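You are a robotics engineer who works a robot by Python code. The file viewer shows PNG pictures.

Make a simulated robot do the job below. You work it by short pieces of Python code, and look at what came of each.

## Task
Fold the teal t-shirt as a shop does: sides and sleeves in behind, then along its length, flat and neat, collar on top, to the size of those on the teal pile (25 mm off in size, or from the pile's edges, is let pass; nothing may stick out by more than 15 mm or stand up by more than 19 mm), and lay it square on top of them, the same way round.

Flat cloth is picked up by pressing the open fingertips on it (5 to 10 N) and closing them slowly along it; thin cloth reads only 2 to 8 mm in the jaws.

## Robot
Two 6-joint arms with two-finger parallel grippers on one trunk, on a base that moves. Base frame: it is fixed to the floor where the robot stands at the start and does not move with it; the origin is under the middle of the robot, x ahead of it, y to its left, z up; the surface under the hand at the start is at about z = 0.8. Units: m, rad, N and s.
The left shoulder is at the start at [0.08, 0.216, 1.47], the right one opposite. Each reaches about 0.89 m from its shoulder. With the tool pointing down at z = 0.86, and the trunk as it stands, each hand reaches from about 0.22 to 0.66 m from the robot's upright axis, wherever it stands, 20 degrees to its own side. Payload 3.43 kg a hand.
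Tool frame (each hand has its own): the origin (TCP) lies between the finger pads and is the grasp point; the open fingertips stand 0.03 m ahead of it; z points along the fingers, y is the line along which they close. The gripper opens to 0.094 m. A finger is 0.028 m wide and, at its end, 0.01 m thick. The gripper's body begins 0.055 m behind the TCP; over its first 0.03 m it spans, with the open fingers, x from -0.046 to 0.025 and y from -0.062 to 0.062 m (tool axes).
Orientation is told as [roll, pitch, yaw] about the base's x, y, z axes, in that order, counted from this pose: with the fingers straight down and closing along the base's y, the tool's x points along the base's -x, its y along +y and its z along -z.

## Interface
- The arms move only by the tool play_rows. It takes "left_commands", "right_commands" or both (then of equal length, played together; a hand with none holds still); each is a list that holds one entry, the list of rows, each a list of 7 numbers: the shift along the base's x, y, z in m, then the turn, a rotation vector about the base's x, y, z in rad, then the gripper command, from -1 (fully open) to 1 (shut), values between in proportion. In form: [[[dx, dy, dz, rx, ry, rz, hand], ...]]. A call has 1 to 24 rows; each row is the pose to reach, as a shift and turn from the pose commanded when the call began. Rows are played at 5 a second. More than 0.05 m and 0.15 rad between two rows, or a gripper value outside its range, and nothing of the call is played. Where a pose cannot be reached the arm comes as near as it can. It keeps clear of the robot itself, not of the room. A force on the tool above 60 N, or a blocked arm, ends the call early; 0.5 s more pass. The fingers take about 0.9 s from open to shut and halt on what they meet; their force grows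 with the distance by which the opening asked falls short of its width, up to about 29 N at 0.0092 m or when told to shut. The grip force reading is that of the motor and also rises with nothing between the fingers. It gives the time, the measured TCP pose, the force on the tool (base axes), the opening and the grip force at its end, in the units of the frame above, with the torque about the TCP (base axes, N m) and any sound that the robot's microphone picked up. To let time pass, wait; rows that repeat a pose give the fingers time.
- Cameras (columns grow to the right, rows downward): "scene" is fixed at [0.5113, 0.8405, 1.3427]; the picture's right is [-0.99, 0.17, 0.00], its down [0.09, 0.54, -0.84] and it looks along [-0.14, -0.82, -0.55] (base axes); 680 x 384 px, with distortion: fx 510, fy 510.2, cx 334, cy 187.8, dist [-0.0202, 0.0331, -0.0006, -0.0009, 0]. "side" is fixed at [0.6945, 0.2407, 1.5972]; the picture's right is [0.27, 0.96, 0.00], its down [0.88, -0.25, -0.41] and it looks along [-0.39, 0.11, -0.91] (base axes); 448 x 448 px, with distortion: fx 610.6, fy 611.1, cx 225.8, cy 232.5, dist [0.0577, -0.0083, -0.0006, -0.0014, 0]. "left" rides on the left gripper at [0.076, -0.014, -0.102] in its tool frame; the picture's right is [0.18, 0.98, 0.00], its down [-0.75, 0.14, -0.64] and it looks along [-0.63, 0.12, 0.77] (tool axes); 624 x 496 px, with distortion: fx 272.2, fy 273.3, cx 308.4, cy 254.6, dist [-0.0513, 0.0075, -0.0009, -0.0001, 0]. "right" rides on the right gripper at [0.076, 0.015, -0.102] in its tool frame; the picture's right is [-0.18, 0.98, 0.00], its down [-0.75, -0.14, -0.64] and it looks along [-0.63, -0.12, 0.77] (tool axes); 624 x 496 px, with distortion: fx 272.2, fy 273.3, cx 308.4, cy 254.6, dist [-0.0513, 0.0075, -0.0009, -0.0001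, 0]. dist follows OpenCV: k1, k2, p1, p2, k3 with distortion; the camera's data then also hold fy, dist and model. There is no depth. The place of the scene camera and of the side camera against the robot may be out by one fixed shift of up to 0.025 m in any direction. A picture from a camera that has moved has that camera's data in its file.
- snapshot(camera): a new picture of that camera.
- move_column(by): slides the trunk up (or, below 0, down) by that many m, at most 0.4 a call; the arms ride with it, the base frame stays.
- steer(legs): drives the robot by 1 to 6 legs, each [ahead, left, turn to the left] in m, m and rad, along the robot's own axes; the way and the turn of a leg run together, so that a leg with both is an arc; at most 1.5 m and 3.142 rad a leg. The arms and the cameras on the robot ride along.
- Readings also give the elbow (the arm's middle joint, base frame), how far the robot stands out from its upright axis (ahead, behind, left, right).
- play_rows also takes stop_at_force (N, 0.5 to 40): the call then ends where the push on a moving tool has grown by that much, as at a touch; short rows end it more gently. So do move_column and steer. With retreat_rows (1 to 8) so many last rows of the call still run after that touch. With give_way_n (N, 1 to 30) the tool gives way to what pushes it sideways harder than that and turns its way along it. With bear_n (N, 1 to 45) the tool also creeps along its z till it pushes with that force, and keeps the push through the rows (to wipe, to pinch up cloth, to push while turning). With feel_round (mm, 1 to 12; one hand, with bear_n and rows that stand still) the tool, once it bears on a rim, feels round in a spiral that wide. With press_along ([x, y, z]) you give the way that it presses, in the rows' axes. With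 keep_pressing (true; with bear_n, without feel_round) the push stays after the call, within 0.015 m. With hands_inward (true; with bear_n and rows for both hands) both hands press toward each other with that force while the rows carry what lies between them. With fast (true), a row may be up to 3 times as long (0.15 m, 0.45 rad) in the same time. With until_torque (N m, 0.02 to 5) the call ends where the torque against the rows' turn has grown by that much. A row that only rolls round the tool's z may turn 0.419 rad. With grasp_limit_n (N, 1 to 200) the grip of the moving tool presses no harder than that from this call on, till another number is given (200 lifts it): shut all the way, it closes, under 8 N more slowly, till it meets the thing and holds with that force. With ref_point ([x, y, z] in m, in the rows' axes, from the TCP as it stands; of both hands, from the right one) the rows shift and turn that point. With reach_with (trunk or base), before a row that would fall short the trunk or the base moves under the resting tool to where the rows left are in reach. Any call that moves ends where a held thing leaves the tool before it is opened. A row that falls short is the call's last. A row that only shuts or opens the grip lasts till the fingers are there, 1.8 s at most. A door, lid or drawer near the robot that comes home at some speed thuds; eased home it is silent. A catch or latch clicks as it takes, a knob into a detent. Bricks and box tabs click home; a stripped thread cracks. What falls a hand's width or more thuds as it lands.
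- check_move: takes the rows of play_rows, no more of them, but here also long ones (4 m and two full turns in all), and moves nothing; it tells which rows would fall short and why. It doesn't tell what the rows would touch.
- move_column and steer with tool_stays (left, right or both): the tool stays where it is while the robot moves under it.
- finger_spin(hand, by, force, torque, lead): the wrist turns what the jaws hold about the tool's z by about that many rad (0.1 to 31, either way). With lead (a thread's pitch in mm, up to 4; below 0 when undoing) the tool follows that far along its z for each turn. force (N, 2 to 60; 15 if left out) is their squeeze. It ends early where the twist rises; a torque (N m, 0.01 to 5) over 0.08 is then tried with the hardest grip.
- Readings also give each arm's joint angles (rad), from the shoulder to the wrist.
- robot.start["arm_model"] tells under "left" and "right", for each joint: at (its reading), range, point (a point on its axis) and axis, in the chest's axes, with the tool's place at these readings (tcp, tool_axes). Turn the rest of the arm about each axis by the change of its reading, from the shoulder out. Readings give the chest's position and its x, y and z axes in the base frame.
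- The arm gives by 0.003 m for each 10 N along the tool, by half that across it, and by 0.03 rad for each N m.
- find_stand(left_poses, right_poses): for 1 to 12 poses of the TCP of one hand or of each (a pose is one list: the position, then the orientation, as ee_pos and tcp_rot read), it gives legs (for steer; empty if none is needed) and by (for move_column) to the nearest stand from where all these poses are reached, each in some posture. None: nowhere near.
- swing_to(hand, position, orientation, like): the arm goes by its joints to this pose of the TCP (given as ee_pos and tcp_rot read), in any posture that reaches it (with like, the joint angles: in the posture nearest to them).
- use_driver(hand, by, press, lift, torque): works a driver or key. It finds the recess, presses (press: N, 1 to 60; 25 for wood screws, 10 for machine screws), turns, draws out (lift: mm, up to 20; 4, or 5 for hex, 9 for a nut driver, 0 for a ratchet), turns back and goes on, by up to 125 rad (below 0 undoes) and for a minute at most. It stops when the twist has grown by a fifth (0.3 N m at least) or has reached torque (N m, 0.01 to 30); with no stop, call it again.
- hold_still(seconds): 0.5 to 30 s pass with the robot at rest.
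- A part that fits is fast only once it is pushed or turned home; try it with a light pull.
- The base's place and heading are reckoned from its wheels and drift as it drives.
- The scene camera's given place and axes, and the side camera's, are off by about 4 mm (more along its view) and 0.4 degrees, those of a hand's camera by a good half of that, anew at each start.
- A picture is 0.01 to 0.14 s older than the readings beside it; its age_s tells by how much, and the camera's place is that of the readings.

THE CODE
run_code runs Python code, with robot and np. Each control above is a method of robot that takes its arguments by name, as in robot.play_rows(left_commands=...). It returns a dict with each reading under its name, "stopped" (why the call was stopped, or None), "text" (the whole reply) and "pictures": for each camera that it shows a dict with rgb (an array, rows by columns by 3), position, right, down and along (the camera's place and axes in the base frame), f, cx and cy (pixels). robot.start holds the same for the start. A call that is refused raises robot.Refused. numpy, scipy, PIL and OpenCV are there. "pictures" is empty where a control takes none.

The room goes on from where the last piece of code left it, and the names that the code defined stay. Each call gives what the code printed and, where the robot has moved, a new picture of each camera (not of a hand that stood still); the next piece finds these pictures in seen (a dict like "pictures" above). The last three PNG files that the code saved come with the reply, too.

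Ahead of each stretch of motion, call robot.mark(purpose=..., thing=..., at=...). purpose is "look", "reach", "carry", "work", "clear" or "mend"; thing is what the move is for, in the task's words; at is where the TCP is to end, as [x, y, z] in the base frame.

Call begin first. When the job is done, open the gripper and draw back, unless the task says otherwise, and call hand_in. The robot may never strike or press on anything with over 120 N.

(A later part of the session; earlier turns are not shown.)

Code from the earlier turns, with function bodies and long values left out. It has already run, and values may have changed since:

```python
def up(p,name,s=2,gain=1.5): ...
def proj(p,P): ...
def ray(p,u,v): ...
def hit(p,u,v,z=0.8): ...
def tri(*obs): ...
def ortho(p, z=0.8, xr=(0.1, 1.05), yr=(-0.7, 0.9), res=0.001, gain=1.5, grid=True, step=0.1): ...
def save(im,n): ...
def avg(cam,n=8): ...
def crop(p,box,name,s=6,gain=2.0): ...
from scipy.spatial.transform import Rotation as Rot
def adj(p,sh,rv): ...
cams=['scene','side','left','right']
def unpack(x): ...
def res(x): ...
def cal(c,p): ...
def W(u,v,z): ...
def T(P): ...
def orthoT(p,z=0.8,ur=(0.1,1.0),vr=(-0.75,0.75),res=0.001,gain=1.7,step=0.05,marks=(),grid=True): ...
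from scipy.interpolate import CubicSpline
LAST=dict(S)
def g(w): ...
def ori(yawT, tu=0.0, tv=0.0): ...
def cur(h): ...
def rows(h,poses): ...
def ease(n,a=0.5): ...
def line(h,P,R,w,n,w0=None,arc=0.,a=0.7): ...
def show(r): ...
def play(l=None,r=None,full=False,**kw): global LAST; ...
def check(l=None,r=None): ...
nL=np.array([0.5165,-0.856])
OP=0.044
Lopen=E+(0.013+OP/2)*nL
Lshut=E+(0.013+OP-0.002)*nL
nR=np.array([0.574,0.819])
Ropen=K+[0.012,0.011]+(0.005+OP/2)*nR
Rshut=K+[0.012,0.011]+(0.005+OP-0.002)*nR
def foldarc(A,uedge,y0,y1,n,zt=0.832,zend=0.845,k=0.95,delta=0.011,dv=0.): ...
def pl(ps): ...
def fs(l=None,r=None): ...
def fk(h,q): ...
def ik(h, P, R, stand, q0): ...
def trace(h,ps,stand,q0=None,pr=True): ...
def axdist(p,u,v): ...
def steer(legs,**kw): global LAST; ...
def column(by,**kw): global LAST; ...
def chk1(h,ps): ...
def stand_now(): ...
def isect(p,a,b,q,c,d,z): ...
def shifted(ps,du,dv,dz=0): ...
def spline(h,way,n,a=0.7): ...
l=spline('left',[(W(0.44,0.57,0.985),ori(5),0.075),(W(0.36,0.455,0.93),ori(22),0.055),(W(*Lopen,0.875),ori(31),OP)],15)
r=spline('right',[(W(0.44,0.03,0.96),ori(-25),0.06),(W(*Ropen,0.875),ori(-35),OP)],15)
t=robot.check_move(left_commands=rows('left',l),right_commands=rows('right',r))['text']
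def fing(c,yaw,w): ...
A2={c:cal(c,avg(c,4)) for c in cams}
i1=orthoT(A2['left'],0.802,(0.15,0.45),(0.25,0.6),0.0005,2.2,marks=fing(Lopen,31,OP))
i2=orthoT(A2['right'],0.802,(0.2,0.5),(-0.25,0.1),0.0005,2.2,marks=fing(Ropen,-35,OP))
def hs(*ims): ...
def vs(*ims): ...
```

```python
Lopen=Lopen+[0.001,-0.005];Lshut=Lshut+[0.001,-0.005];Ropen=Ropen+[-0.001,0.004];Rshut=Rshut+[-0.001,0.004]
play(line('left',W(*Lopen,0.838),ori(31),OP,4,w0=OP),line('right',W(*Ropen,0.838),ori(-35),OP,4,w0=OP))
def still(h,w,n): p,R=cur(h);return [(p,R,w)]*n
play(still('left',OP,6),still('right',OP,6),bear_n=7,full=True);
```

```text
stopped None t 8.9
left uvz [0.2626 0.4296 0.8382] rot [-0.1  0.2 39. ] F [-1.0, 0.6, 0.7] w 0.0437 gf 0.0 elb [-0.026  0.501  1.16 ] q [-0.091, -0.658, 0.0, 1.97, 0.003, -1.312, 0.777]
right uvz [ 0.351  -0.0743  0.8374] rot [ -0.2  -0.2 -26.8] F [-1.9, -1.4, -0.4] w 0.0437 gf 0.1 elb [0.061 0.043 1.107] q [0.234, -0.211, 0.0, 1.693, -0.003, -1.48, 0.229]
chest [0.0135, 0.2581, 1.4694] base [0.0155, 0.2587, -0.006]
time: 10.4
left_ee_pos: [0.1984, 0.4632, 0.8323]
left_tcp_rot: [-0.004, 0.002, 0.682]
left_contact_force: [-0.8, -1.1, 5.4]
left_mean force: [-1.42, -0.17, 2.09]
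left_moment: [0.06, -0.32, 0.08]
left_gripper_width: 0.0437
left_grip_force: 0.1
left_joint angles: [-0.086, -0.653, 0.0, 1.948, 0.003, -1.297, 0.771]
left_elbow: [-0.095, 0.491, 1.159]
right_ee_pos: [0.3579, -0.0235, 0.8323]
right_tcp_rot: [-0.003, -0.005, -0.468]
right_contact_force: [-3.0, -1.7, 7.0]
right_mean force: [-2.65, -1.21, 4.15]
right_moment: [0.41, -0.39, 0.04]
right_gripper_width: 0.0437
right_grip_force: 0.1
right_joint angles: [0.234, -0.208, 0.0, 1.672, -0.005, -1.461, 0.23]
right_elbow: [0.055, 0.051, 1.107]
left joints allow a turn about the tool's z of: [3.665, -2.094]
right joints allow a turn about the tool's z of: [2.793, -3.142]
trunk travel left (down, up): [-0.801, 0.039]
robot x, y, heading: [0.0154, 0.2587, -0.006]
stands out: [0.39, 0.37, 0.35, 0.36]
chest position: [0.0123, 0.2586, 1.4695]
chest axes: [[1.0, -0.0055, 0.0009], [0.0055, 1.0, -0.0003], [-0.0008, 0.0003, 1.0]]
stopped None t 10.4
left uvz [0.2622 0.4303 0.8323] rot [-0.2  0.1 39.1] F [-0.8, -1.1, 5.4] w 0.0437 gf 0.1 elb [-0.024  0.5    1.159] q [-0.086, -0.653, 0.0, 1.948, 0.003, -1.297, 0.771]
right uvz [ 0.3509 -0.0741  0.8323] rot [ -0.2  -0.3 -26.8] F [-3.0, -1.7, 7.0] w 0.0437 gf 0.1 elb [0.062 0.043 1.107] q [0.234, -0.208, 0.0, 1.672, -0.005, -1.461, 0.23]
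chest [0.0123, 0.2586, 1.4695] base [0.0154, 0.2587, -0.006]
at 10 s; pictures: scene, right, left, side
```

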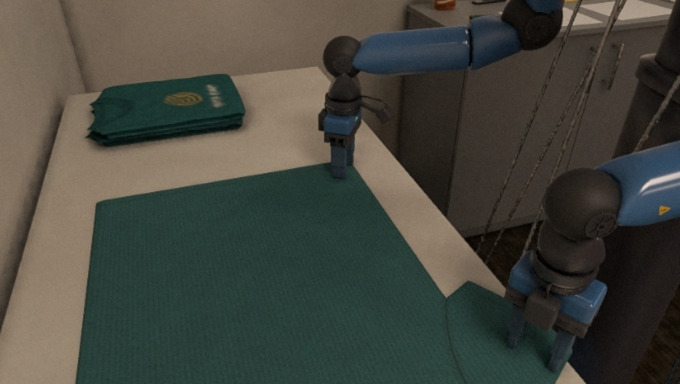

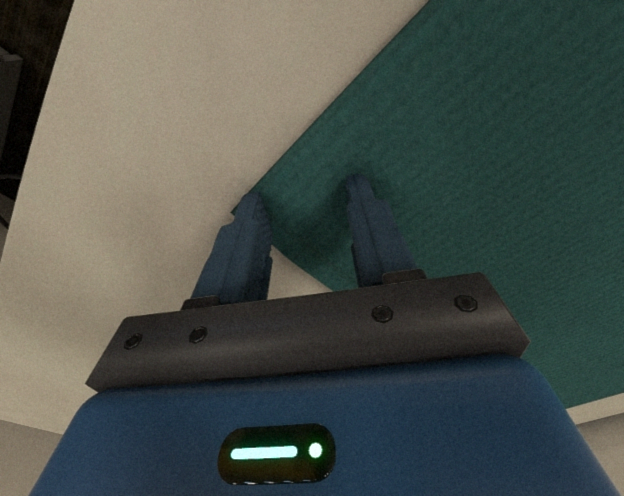

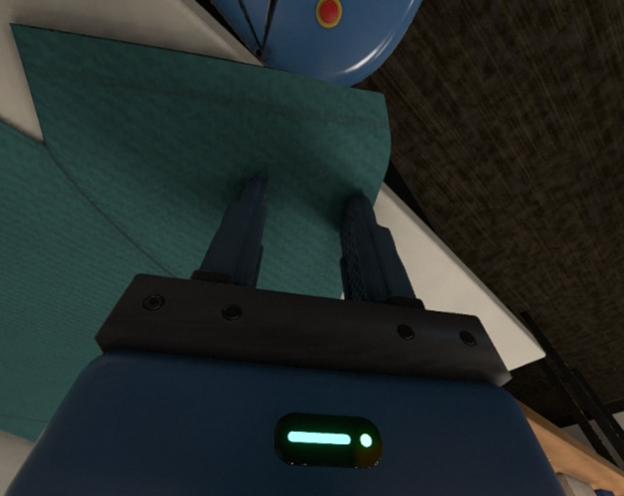

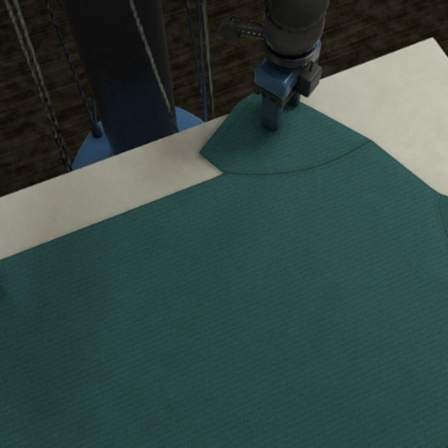

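```python
def pinchrows(h,nvec,w0,n=11,frac=1.0,hold=3):
    p,R=cur(h);d=W(nvec[0],nvec[1],0);out=[]
    for i in range(1,n+1):
        w=w0*(1-i/n);s=min((w0-w0*(1-max(i-0.7,0)/n))/2,w0/2-0.002)*frac
        out.append((p+d*s,R,w))
    out+= [(p+d*(w0/2-0.002)*frac,R,0.)]*hold
    return out
play(pinchrows('left',nL,OP),pinchrows('right',nR,OP),bear_n=7,full=False);
```

```text
stopped None t 13.6
left uvz [0.2723 0.4136 0.8322] rot [ 0.1  0.1 39.1] F [-1.7, 1.4, 9.7] w 0.005 gf 5.7 elb [-0.005  0.517  1.152] q [-0.206, -0.613, 0.0, 1.932, 0.002, -1.323, 0.894]
right uvz [ 0.3625 -0.0582  0.8323] rot [ -0.1  -0.5 -26.9] F [-0.4, -5.1, 6.7] w 0.0048 gf 6.3 elb [0.065 0.039 1.107] q [0.164, -0.194, 0.0, 1.66, -0.005, -1.459, 0.3]
chest [0.0119, 0.2583, 1.4696] base [0.0155, 0.2587, -0.006]
at 14 s; pictures: scene, right, left, side
```

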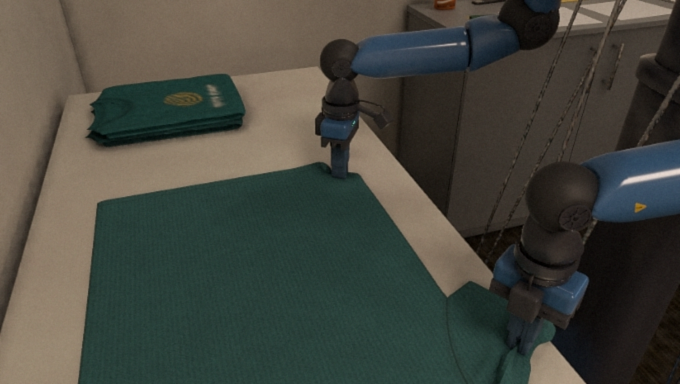

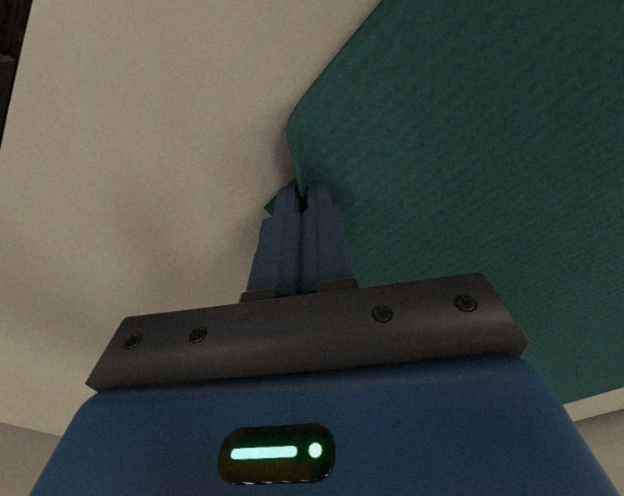

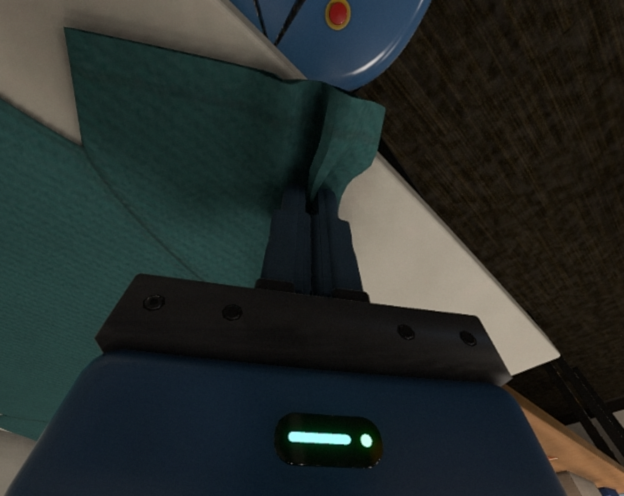

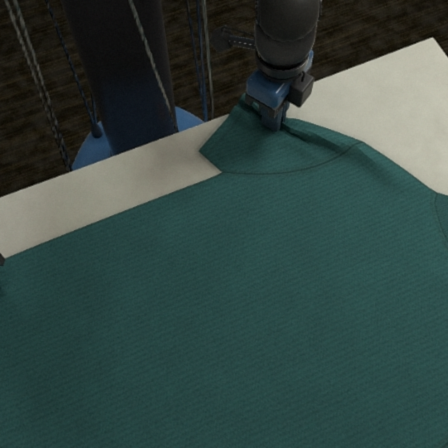

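```python
Ls=T(cur('left')[0])[:2];Rs=T(cur('right')[0])[:2]
la=foldarc(Ls,0.434,31,140,24,zt=0.8323,zend=0.847);ra=foldarc(Rs,0.434,-35,-135,24,zt=0.8323,zend=0.847,k=1.05)
robot.mark(purpose='work',thing='fold the near side and sleeve of the teal t-shirt in',at=la[-1][0].tolist())
t=robot.check_move(left_commands=rows('left',la),right_commands=rows('right',ra))['text'];print(t)
if t.startswith('every'): play(la[:15],ra[:15])
```

```text
every row is in reach
stopped None t 17.2
left uvz [0.5036 0.4122 0.9718] rot [ -0.4  -0.2 111. ] F [-1.1, -0.4, -0.4] w 0.0043 gf 3.9 elb [0.193 0.451 1.107] q [0.021, -0.012, 0.0, 1.922, -0.005, -1.902, 1.92]
right uvz [ 0.4593 -0.0575  0.904 ] rot [  0.1   0.4 -92.8] F [-4.7, -4.7, -2.9] w 0.0043 gf 3.9 elb [0.148 0.016 1.109] q [0.089, 0.042, 0.0, 1.646, 0.007, -1.684, 1.525]
chest [0.0132, 0.258, 1.4694] base [0.0155, 0.2587, -0.006]
at 17 s; pictures: scene, right, left, side
```

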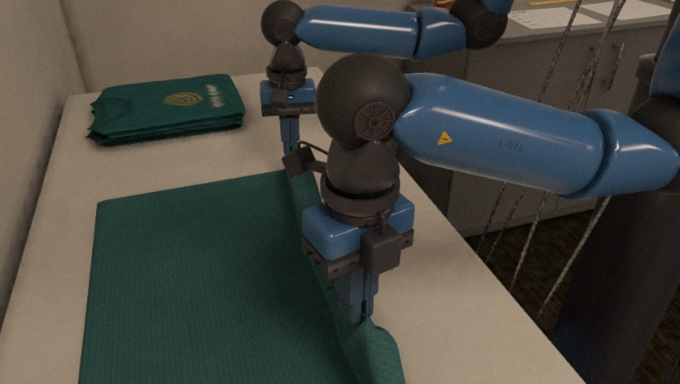

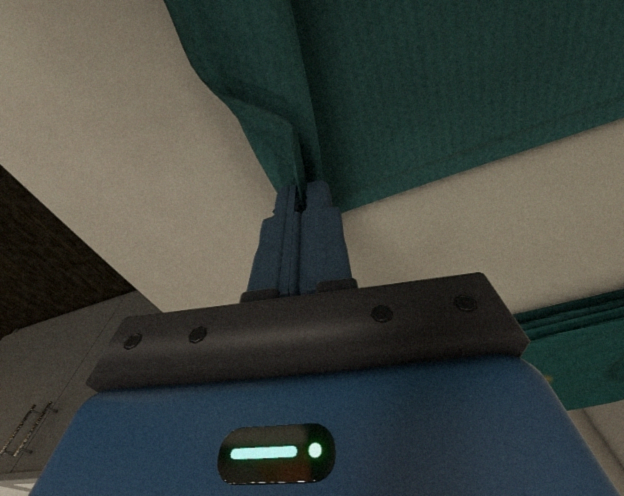

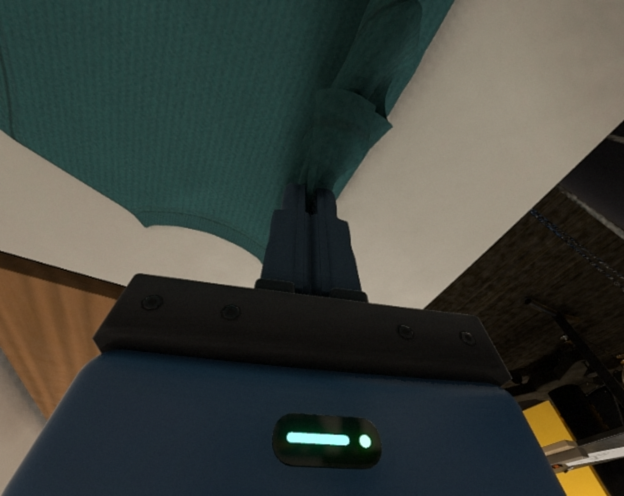

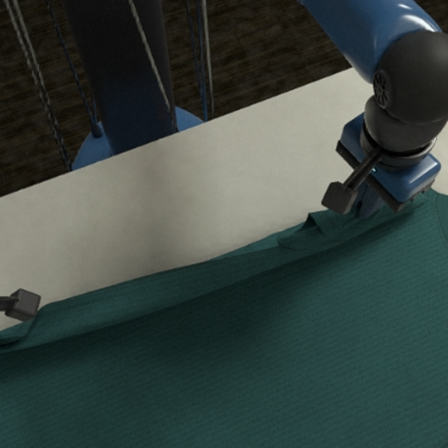

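```python
play(la[15:],ra[15:])
A3={c:cal(c,avg(c,4)) for c in cams}
save(orthoT(A3['side'],0.808,(0.3,0.8),(-0.15,0.7),0.0006,2.0),'c1.png')
save(orthoT(A3['scene'],0.808,(0.3,0.9),(-0.2,0.6),0.0006,2.2),'c2.png')
```

```text
stopped None t 22.2
left uvz [0.5854 0.4141 0.847 ] rot [4.000e-01 1.000e-01 1.481e+02] F [-1.8, -1.6, 0.5] w 0.0043 gf 3.8 elb [0.276 0.444 1.124] q [0.056, 0.22, 0.0, 1.239, 0.007, -1.463, 2.534]
right uvz [ 0.4947 -0.0588  0.8468] rot [-1.000e-01  0.000e+00 -1.266e+02] F [-3.2, -4.6, -3.0] w 0.0043 gf 4.7 elb [0.189 0.008 1.118] q [0.068, 0.159, 0.0, 1.319, 0.0, -1.48, 2.135]
chest [0.0135, 0.2581, 1.4694] base [0.0155, 0.2587, -0.006]
at 22 s; pictures: scene, right, left, side, c1.png, c2.png
```

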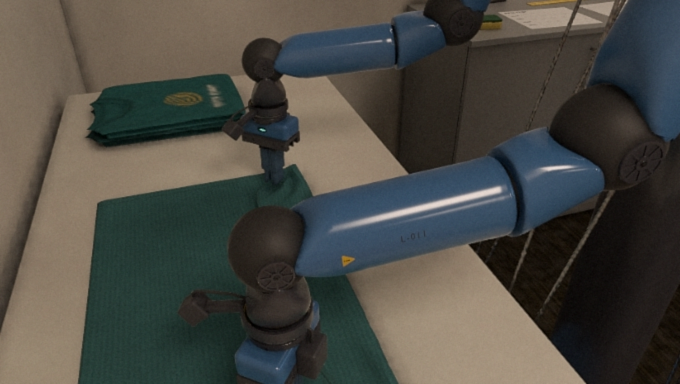

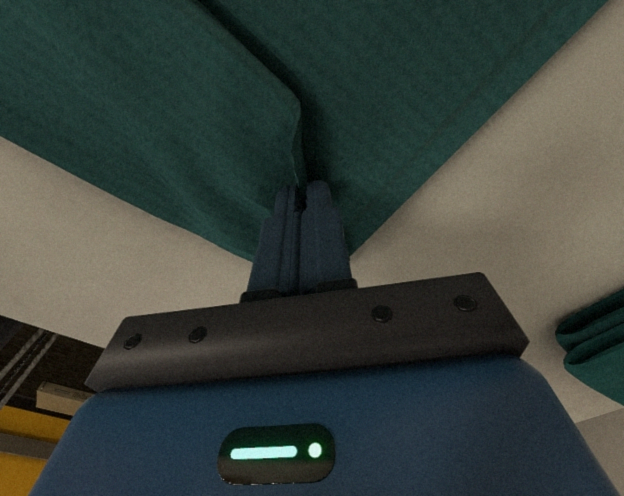

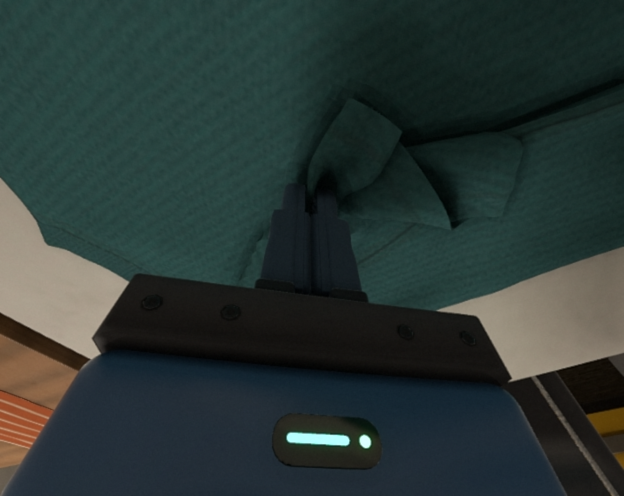

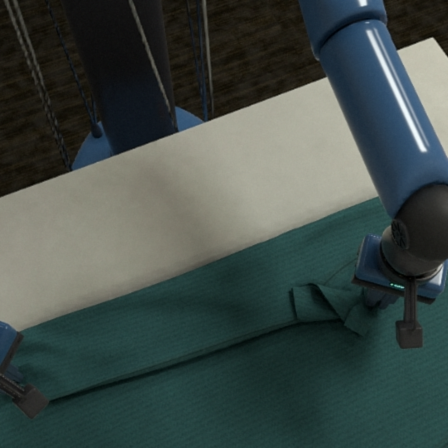

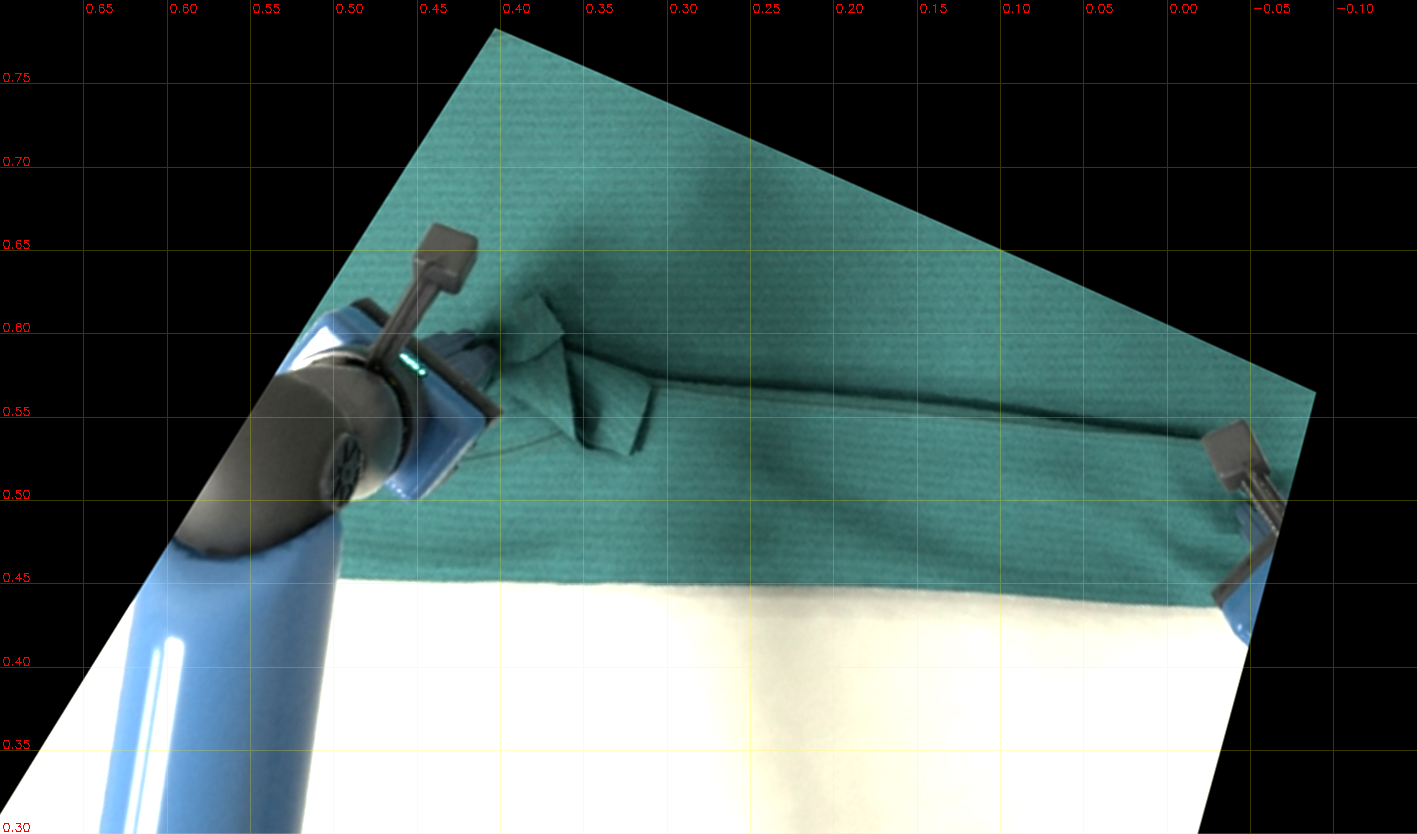

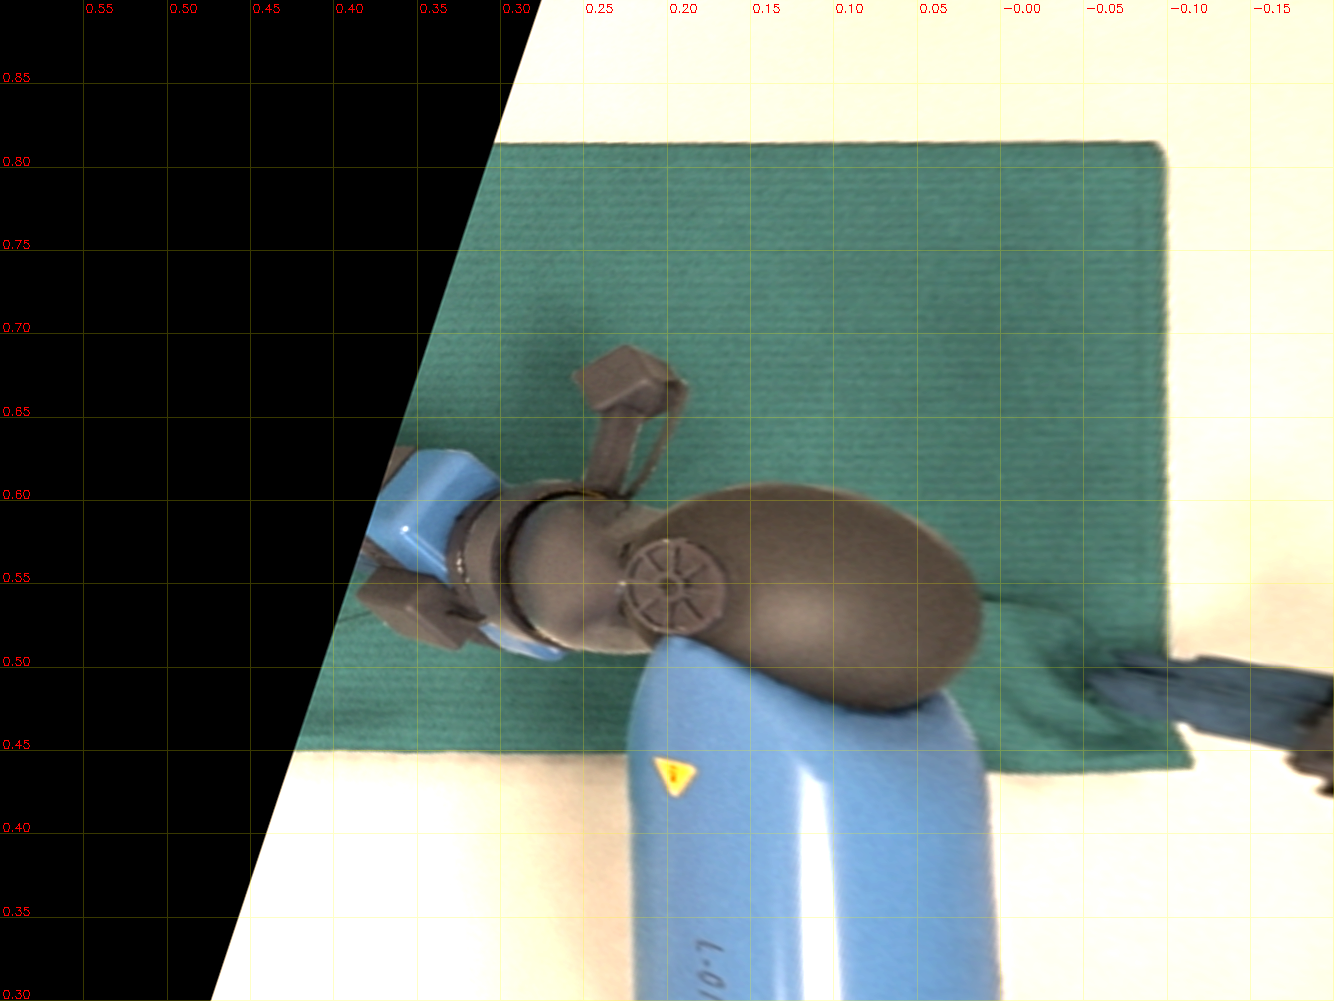

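```python
robot.mark(purpose='mend',thing='lay the near flap of the teal t-shirt on its fold line',at=W(0.556,0.414,0.847).tolist())
l=spline('left',[(W(0.535,0.416,0.905),ori(150),0),(W(0.495,0.418,0.945),ori(155),0)],6)
r=spline('right',[(W(0.478,-0.06,0.878),ori(-130),0),(W(0.462,-0.06,0.895),ori(-128),0)],6)
for s in ease(9,0.6):
    th=s*np.pi/2
    l.append((W(0.495+0.061*np.sin(th),0.418-0.004*s,0.847+0.098*np.cos(th)),ori(155+5*s),0))
    r.append((W(0.462+0.031*np.sin(th),-0.06,0.847+0.048*np.cos(th)),ori(-128-12*s),0))
l=[(P,R,0) for P,R,w in l];r=[(P,R,0) for P,R,w in r]
t=robot.check_move(left_commands=rows('left',l),right_commands=rows('right',r))['text'];print(t)
if t.startswith('every'): play(l,r)
A3={c:cal(c,avg(c,4)) for c in cams}
save(orthoT(A3['side'],0.808,(0.3,0.8),(-0.15,0.7),0.0006,2.0),'c1.png')
```

```text
every row is in reach
stopped None t 25.7
left uvz [0.5557 0.4139 0.8468] rot [ -0.4   0.  168.5] F [-0.4, -1.2, 1.8] w 0.0043 gf 3.6 elb [0.243 0.446 1.115] q [0.04, 0.127, 0.0, 1.361, -0.005, -1.487, 2.906]
right uvz [ 0.4936 -0.0601  0.8466] rot [ 1.00e-01  3.00e-01 -1.32e+02] F [-4.4, -5.9, -3.9] w 0.0043 gf 4.5 elb [0.187 0.009 1.117] q [0.073, 0.154, 0.0, 1.328, 0.003, -1.477, 2.225]
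chest [0.0138, 0.2581, 1.4694] base [0.0155, 0.2587, -0.006]
at 26 s; pictures: scene, right, left, side, c1.png
```

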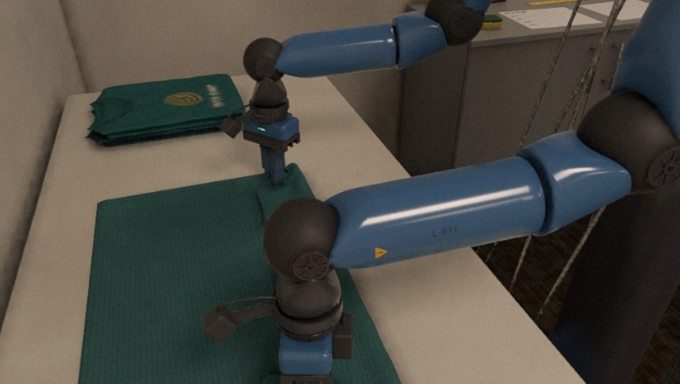

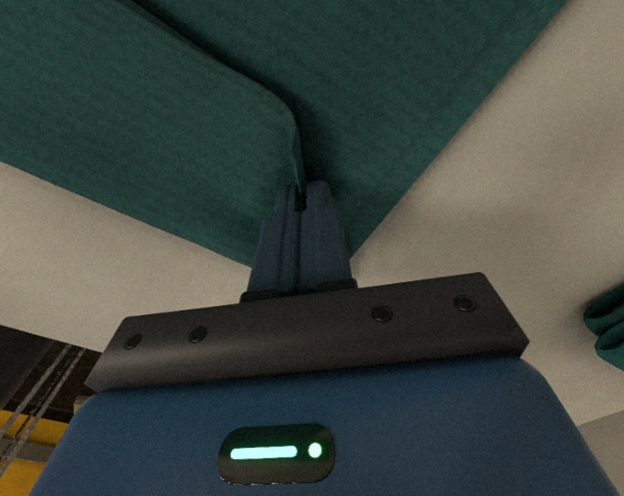

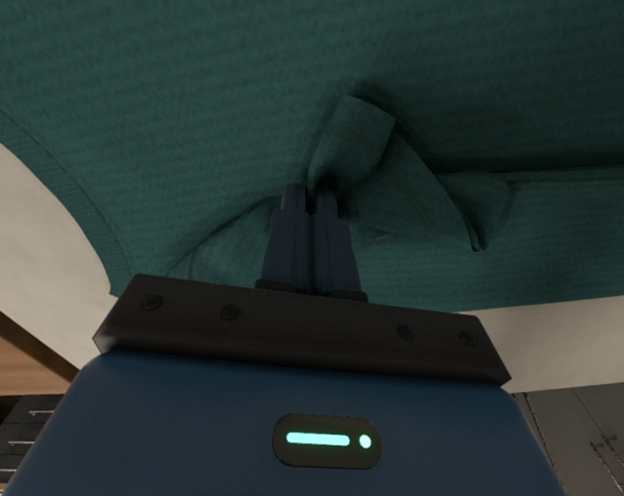

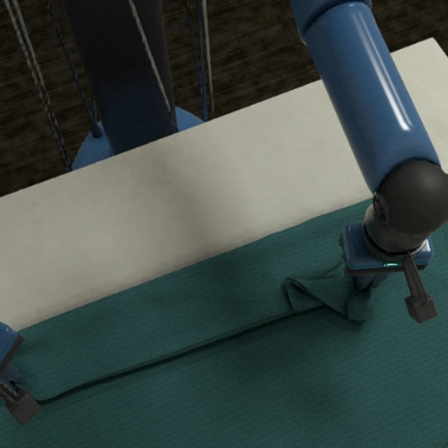

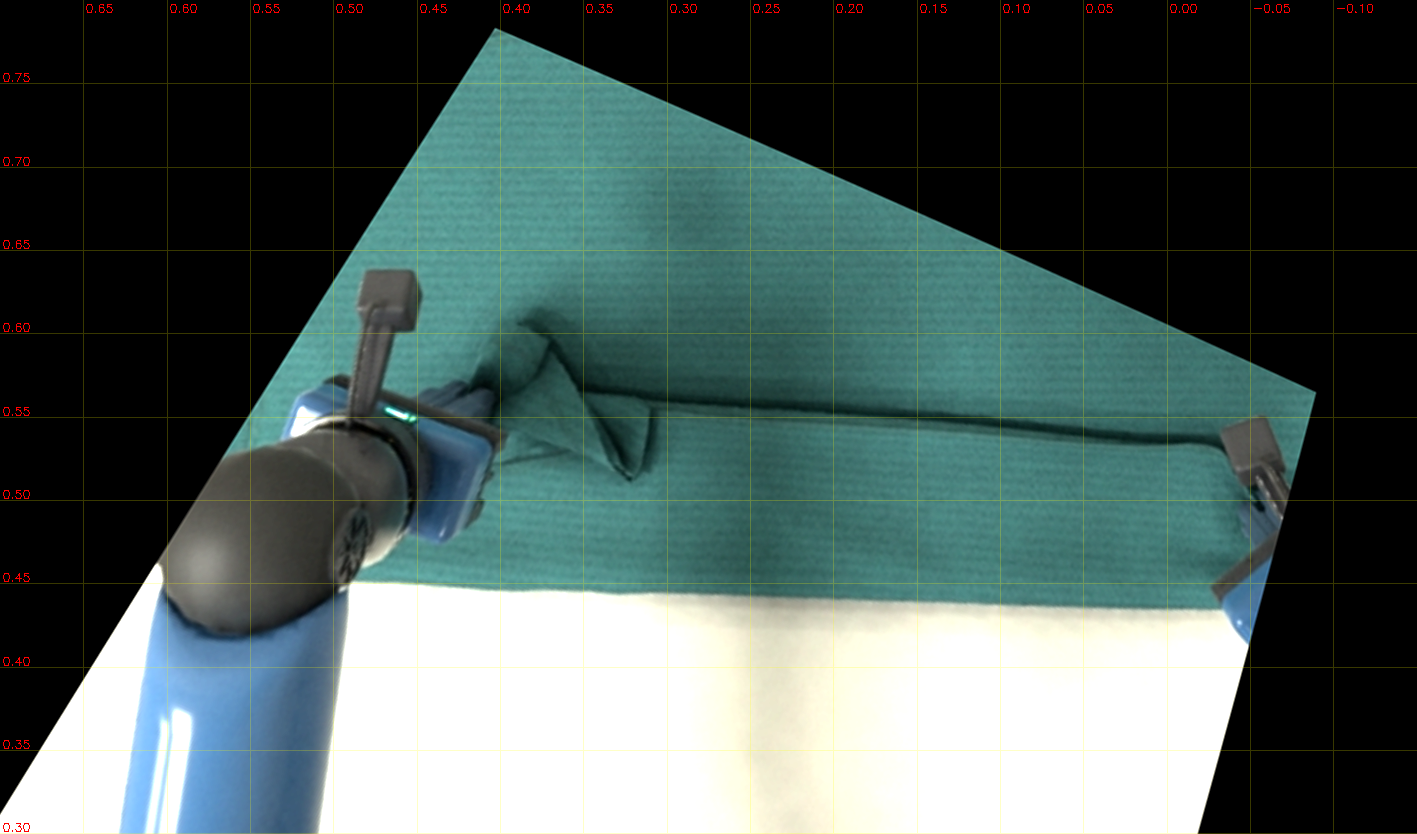

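```python
robot.mark(purpose='clear',thing='near flap of the teal t-shirt',at=W(0.62,0.45,0.95).tolist())
pL,RL=cur('left');pR,RR=cur('right')
l=[(pL,RL,0.015),(pL,RL,0.03),(pL+W(0.002,0,0.002),RL,0.044),(pL+W(0.006,0,0.008),RL,0.044),(pL+W(0.014,0.002,0.02),RL,0.044),(pL+W(0.024,0.006,0.04),ori(158),0.044),(pL+W(0.035,0.012,0.065),ori(152),0.044),(pL+W(0.046,0.02,0.088),ori(145),0.044),(pL+W(0.055,0.028,0.103),ori(139),0.044),(pL+W(0.06,0.032,0.108),ori(136),0.044)]
r=[(pR,RR,0.015),(pR,RR,0.03),(pR+W(0.002,-0.001,0.002),RR,0.044),(pR+W(0.005,-0.004,0.008),RR,0.044),(pR+W(0.012,-0.008,0.02),RR,0.044),(pR+W(0.024,-0.012,0.04),RR,0.044),(pR+W(0.04,-0.016,0.062),RR,0.044),(pR+W(0.06,-0.018,0.082),RR,0.044),(pR+W(0.076,-0.02,0.095),RR,0.044),(pR+W(0.084,-0.02,0.10),RR,0.044)]
play(l,r)
A3={c:cal(c,avg(c,4)) for c in cams}
save(orthoT(A3['side'],0.806,(0.3,0.8),(-0.15,0.7),0.0006,2.0),'c1.png')
save(orthoT(A3['left'],0.806,(0.35,0.85),(0.1,0.7),0.0006,2.4),'c2.png')
```

```text
stopped None t 33.2
left uvz [0.6161 0.4467 0.9551] rot [ 2.000e-01 -1.000e-01  1.438e+02] F [-1.1, -1.9, -1.6] w 0.0444 gf 0.0 elb [0.298 0.452 1.132] q [0.131, 0.284, 0.0, 1.491, 0.002, -1.778, 2.386]
right uvz [ 0.5772 -0.0801  0.947 ] rot [   0.     0.2 -132. ] F [-5.0, -5.4, -4.9] w 0.0442 gf 0.0 elb [ 0.264 -0.01   1.148] q [0.077, 0.389, 0.0, 1.311, 0.003, -1.696, 2.222]
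chest [0.0136, 0.2581, 1.4694] base [0.0155, 0.2587, -0.006]
at 33 s; pictures: scene, right, left, side, c1.png, c2.png
```

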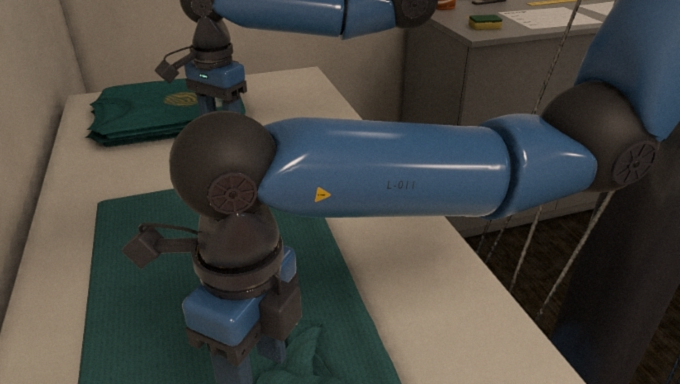

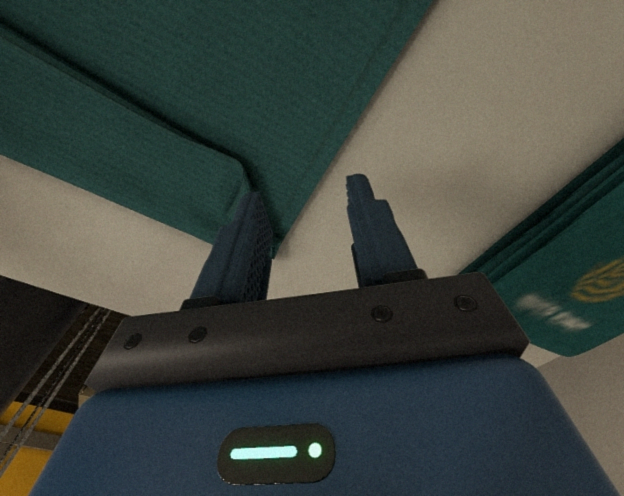

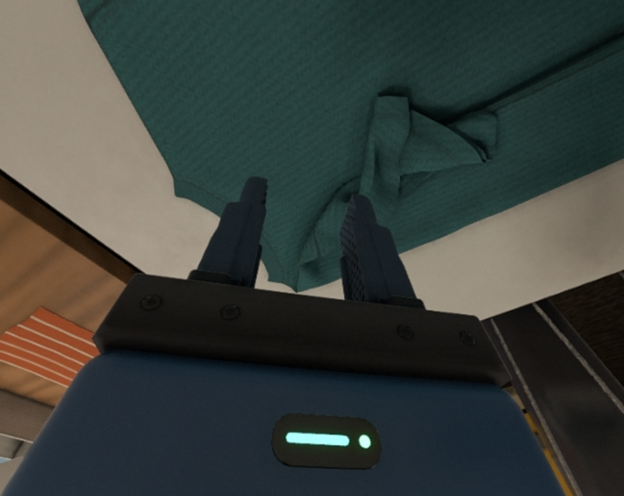

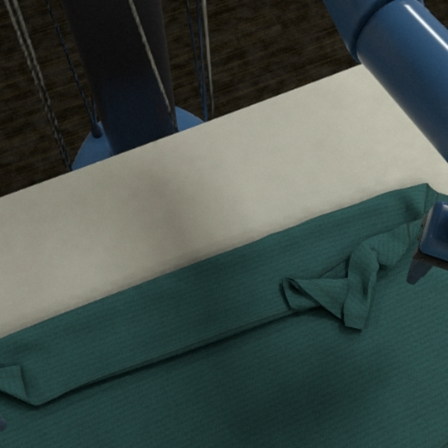

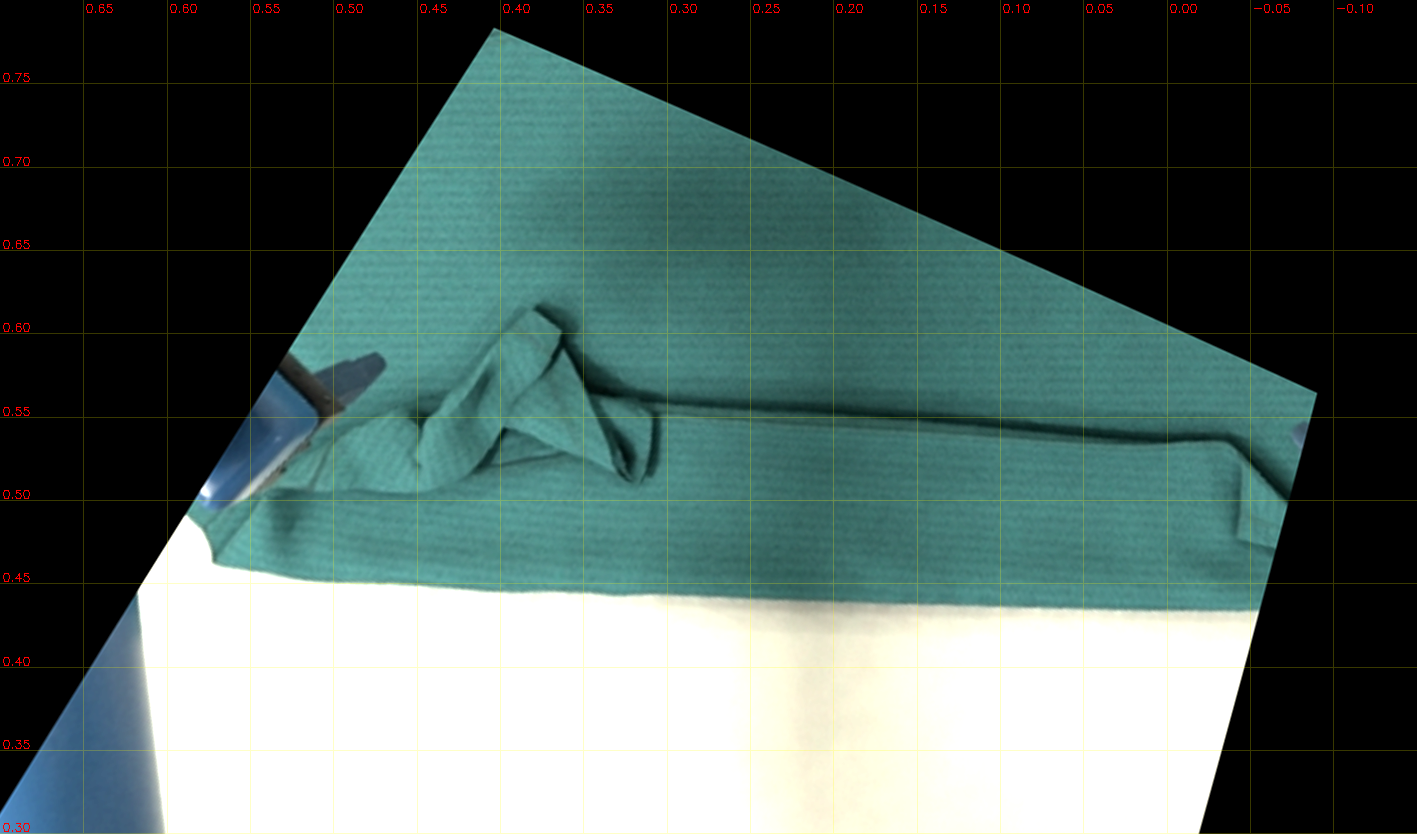

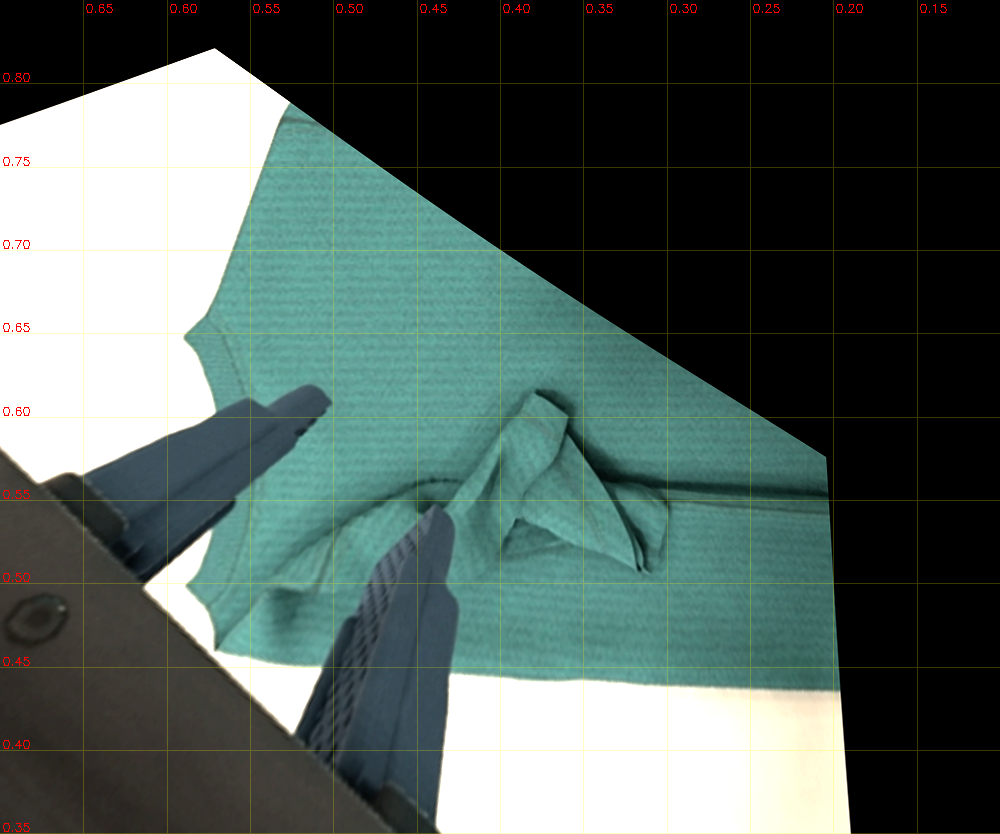

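```python
A3={c:cal(c,avg(c,10)) for c in cams}
crop(A3['side'],(270,170,448,345),'c1.png',7,2.4)
crop(A3['left'],(270,70,520,310),'c2.png',5,3.0)
crop(A3['right'],(140,100,340,290),'c3.png',5,3.0)
```

```text
at 33 s; pictures: c1.png, c2.png, c3.png
```

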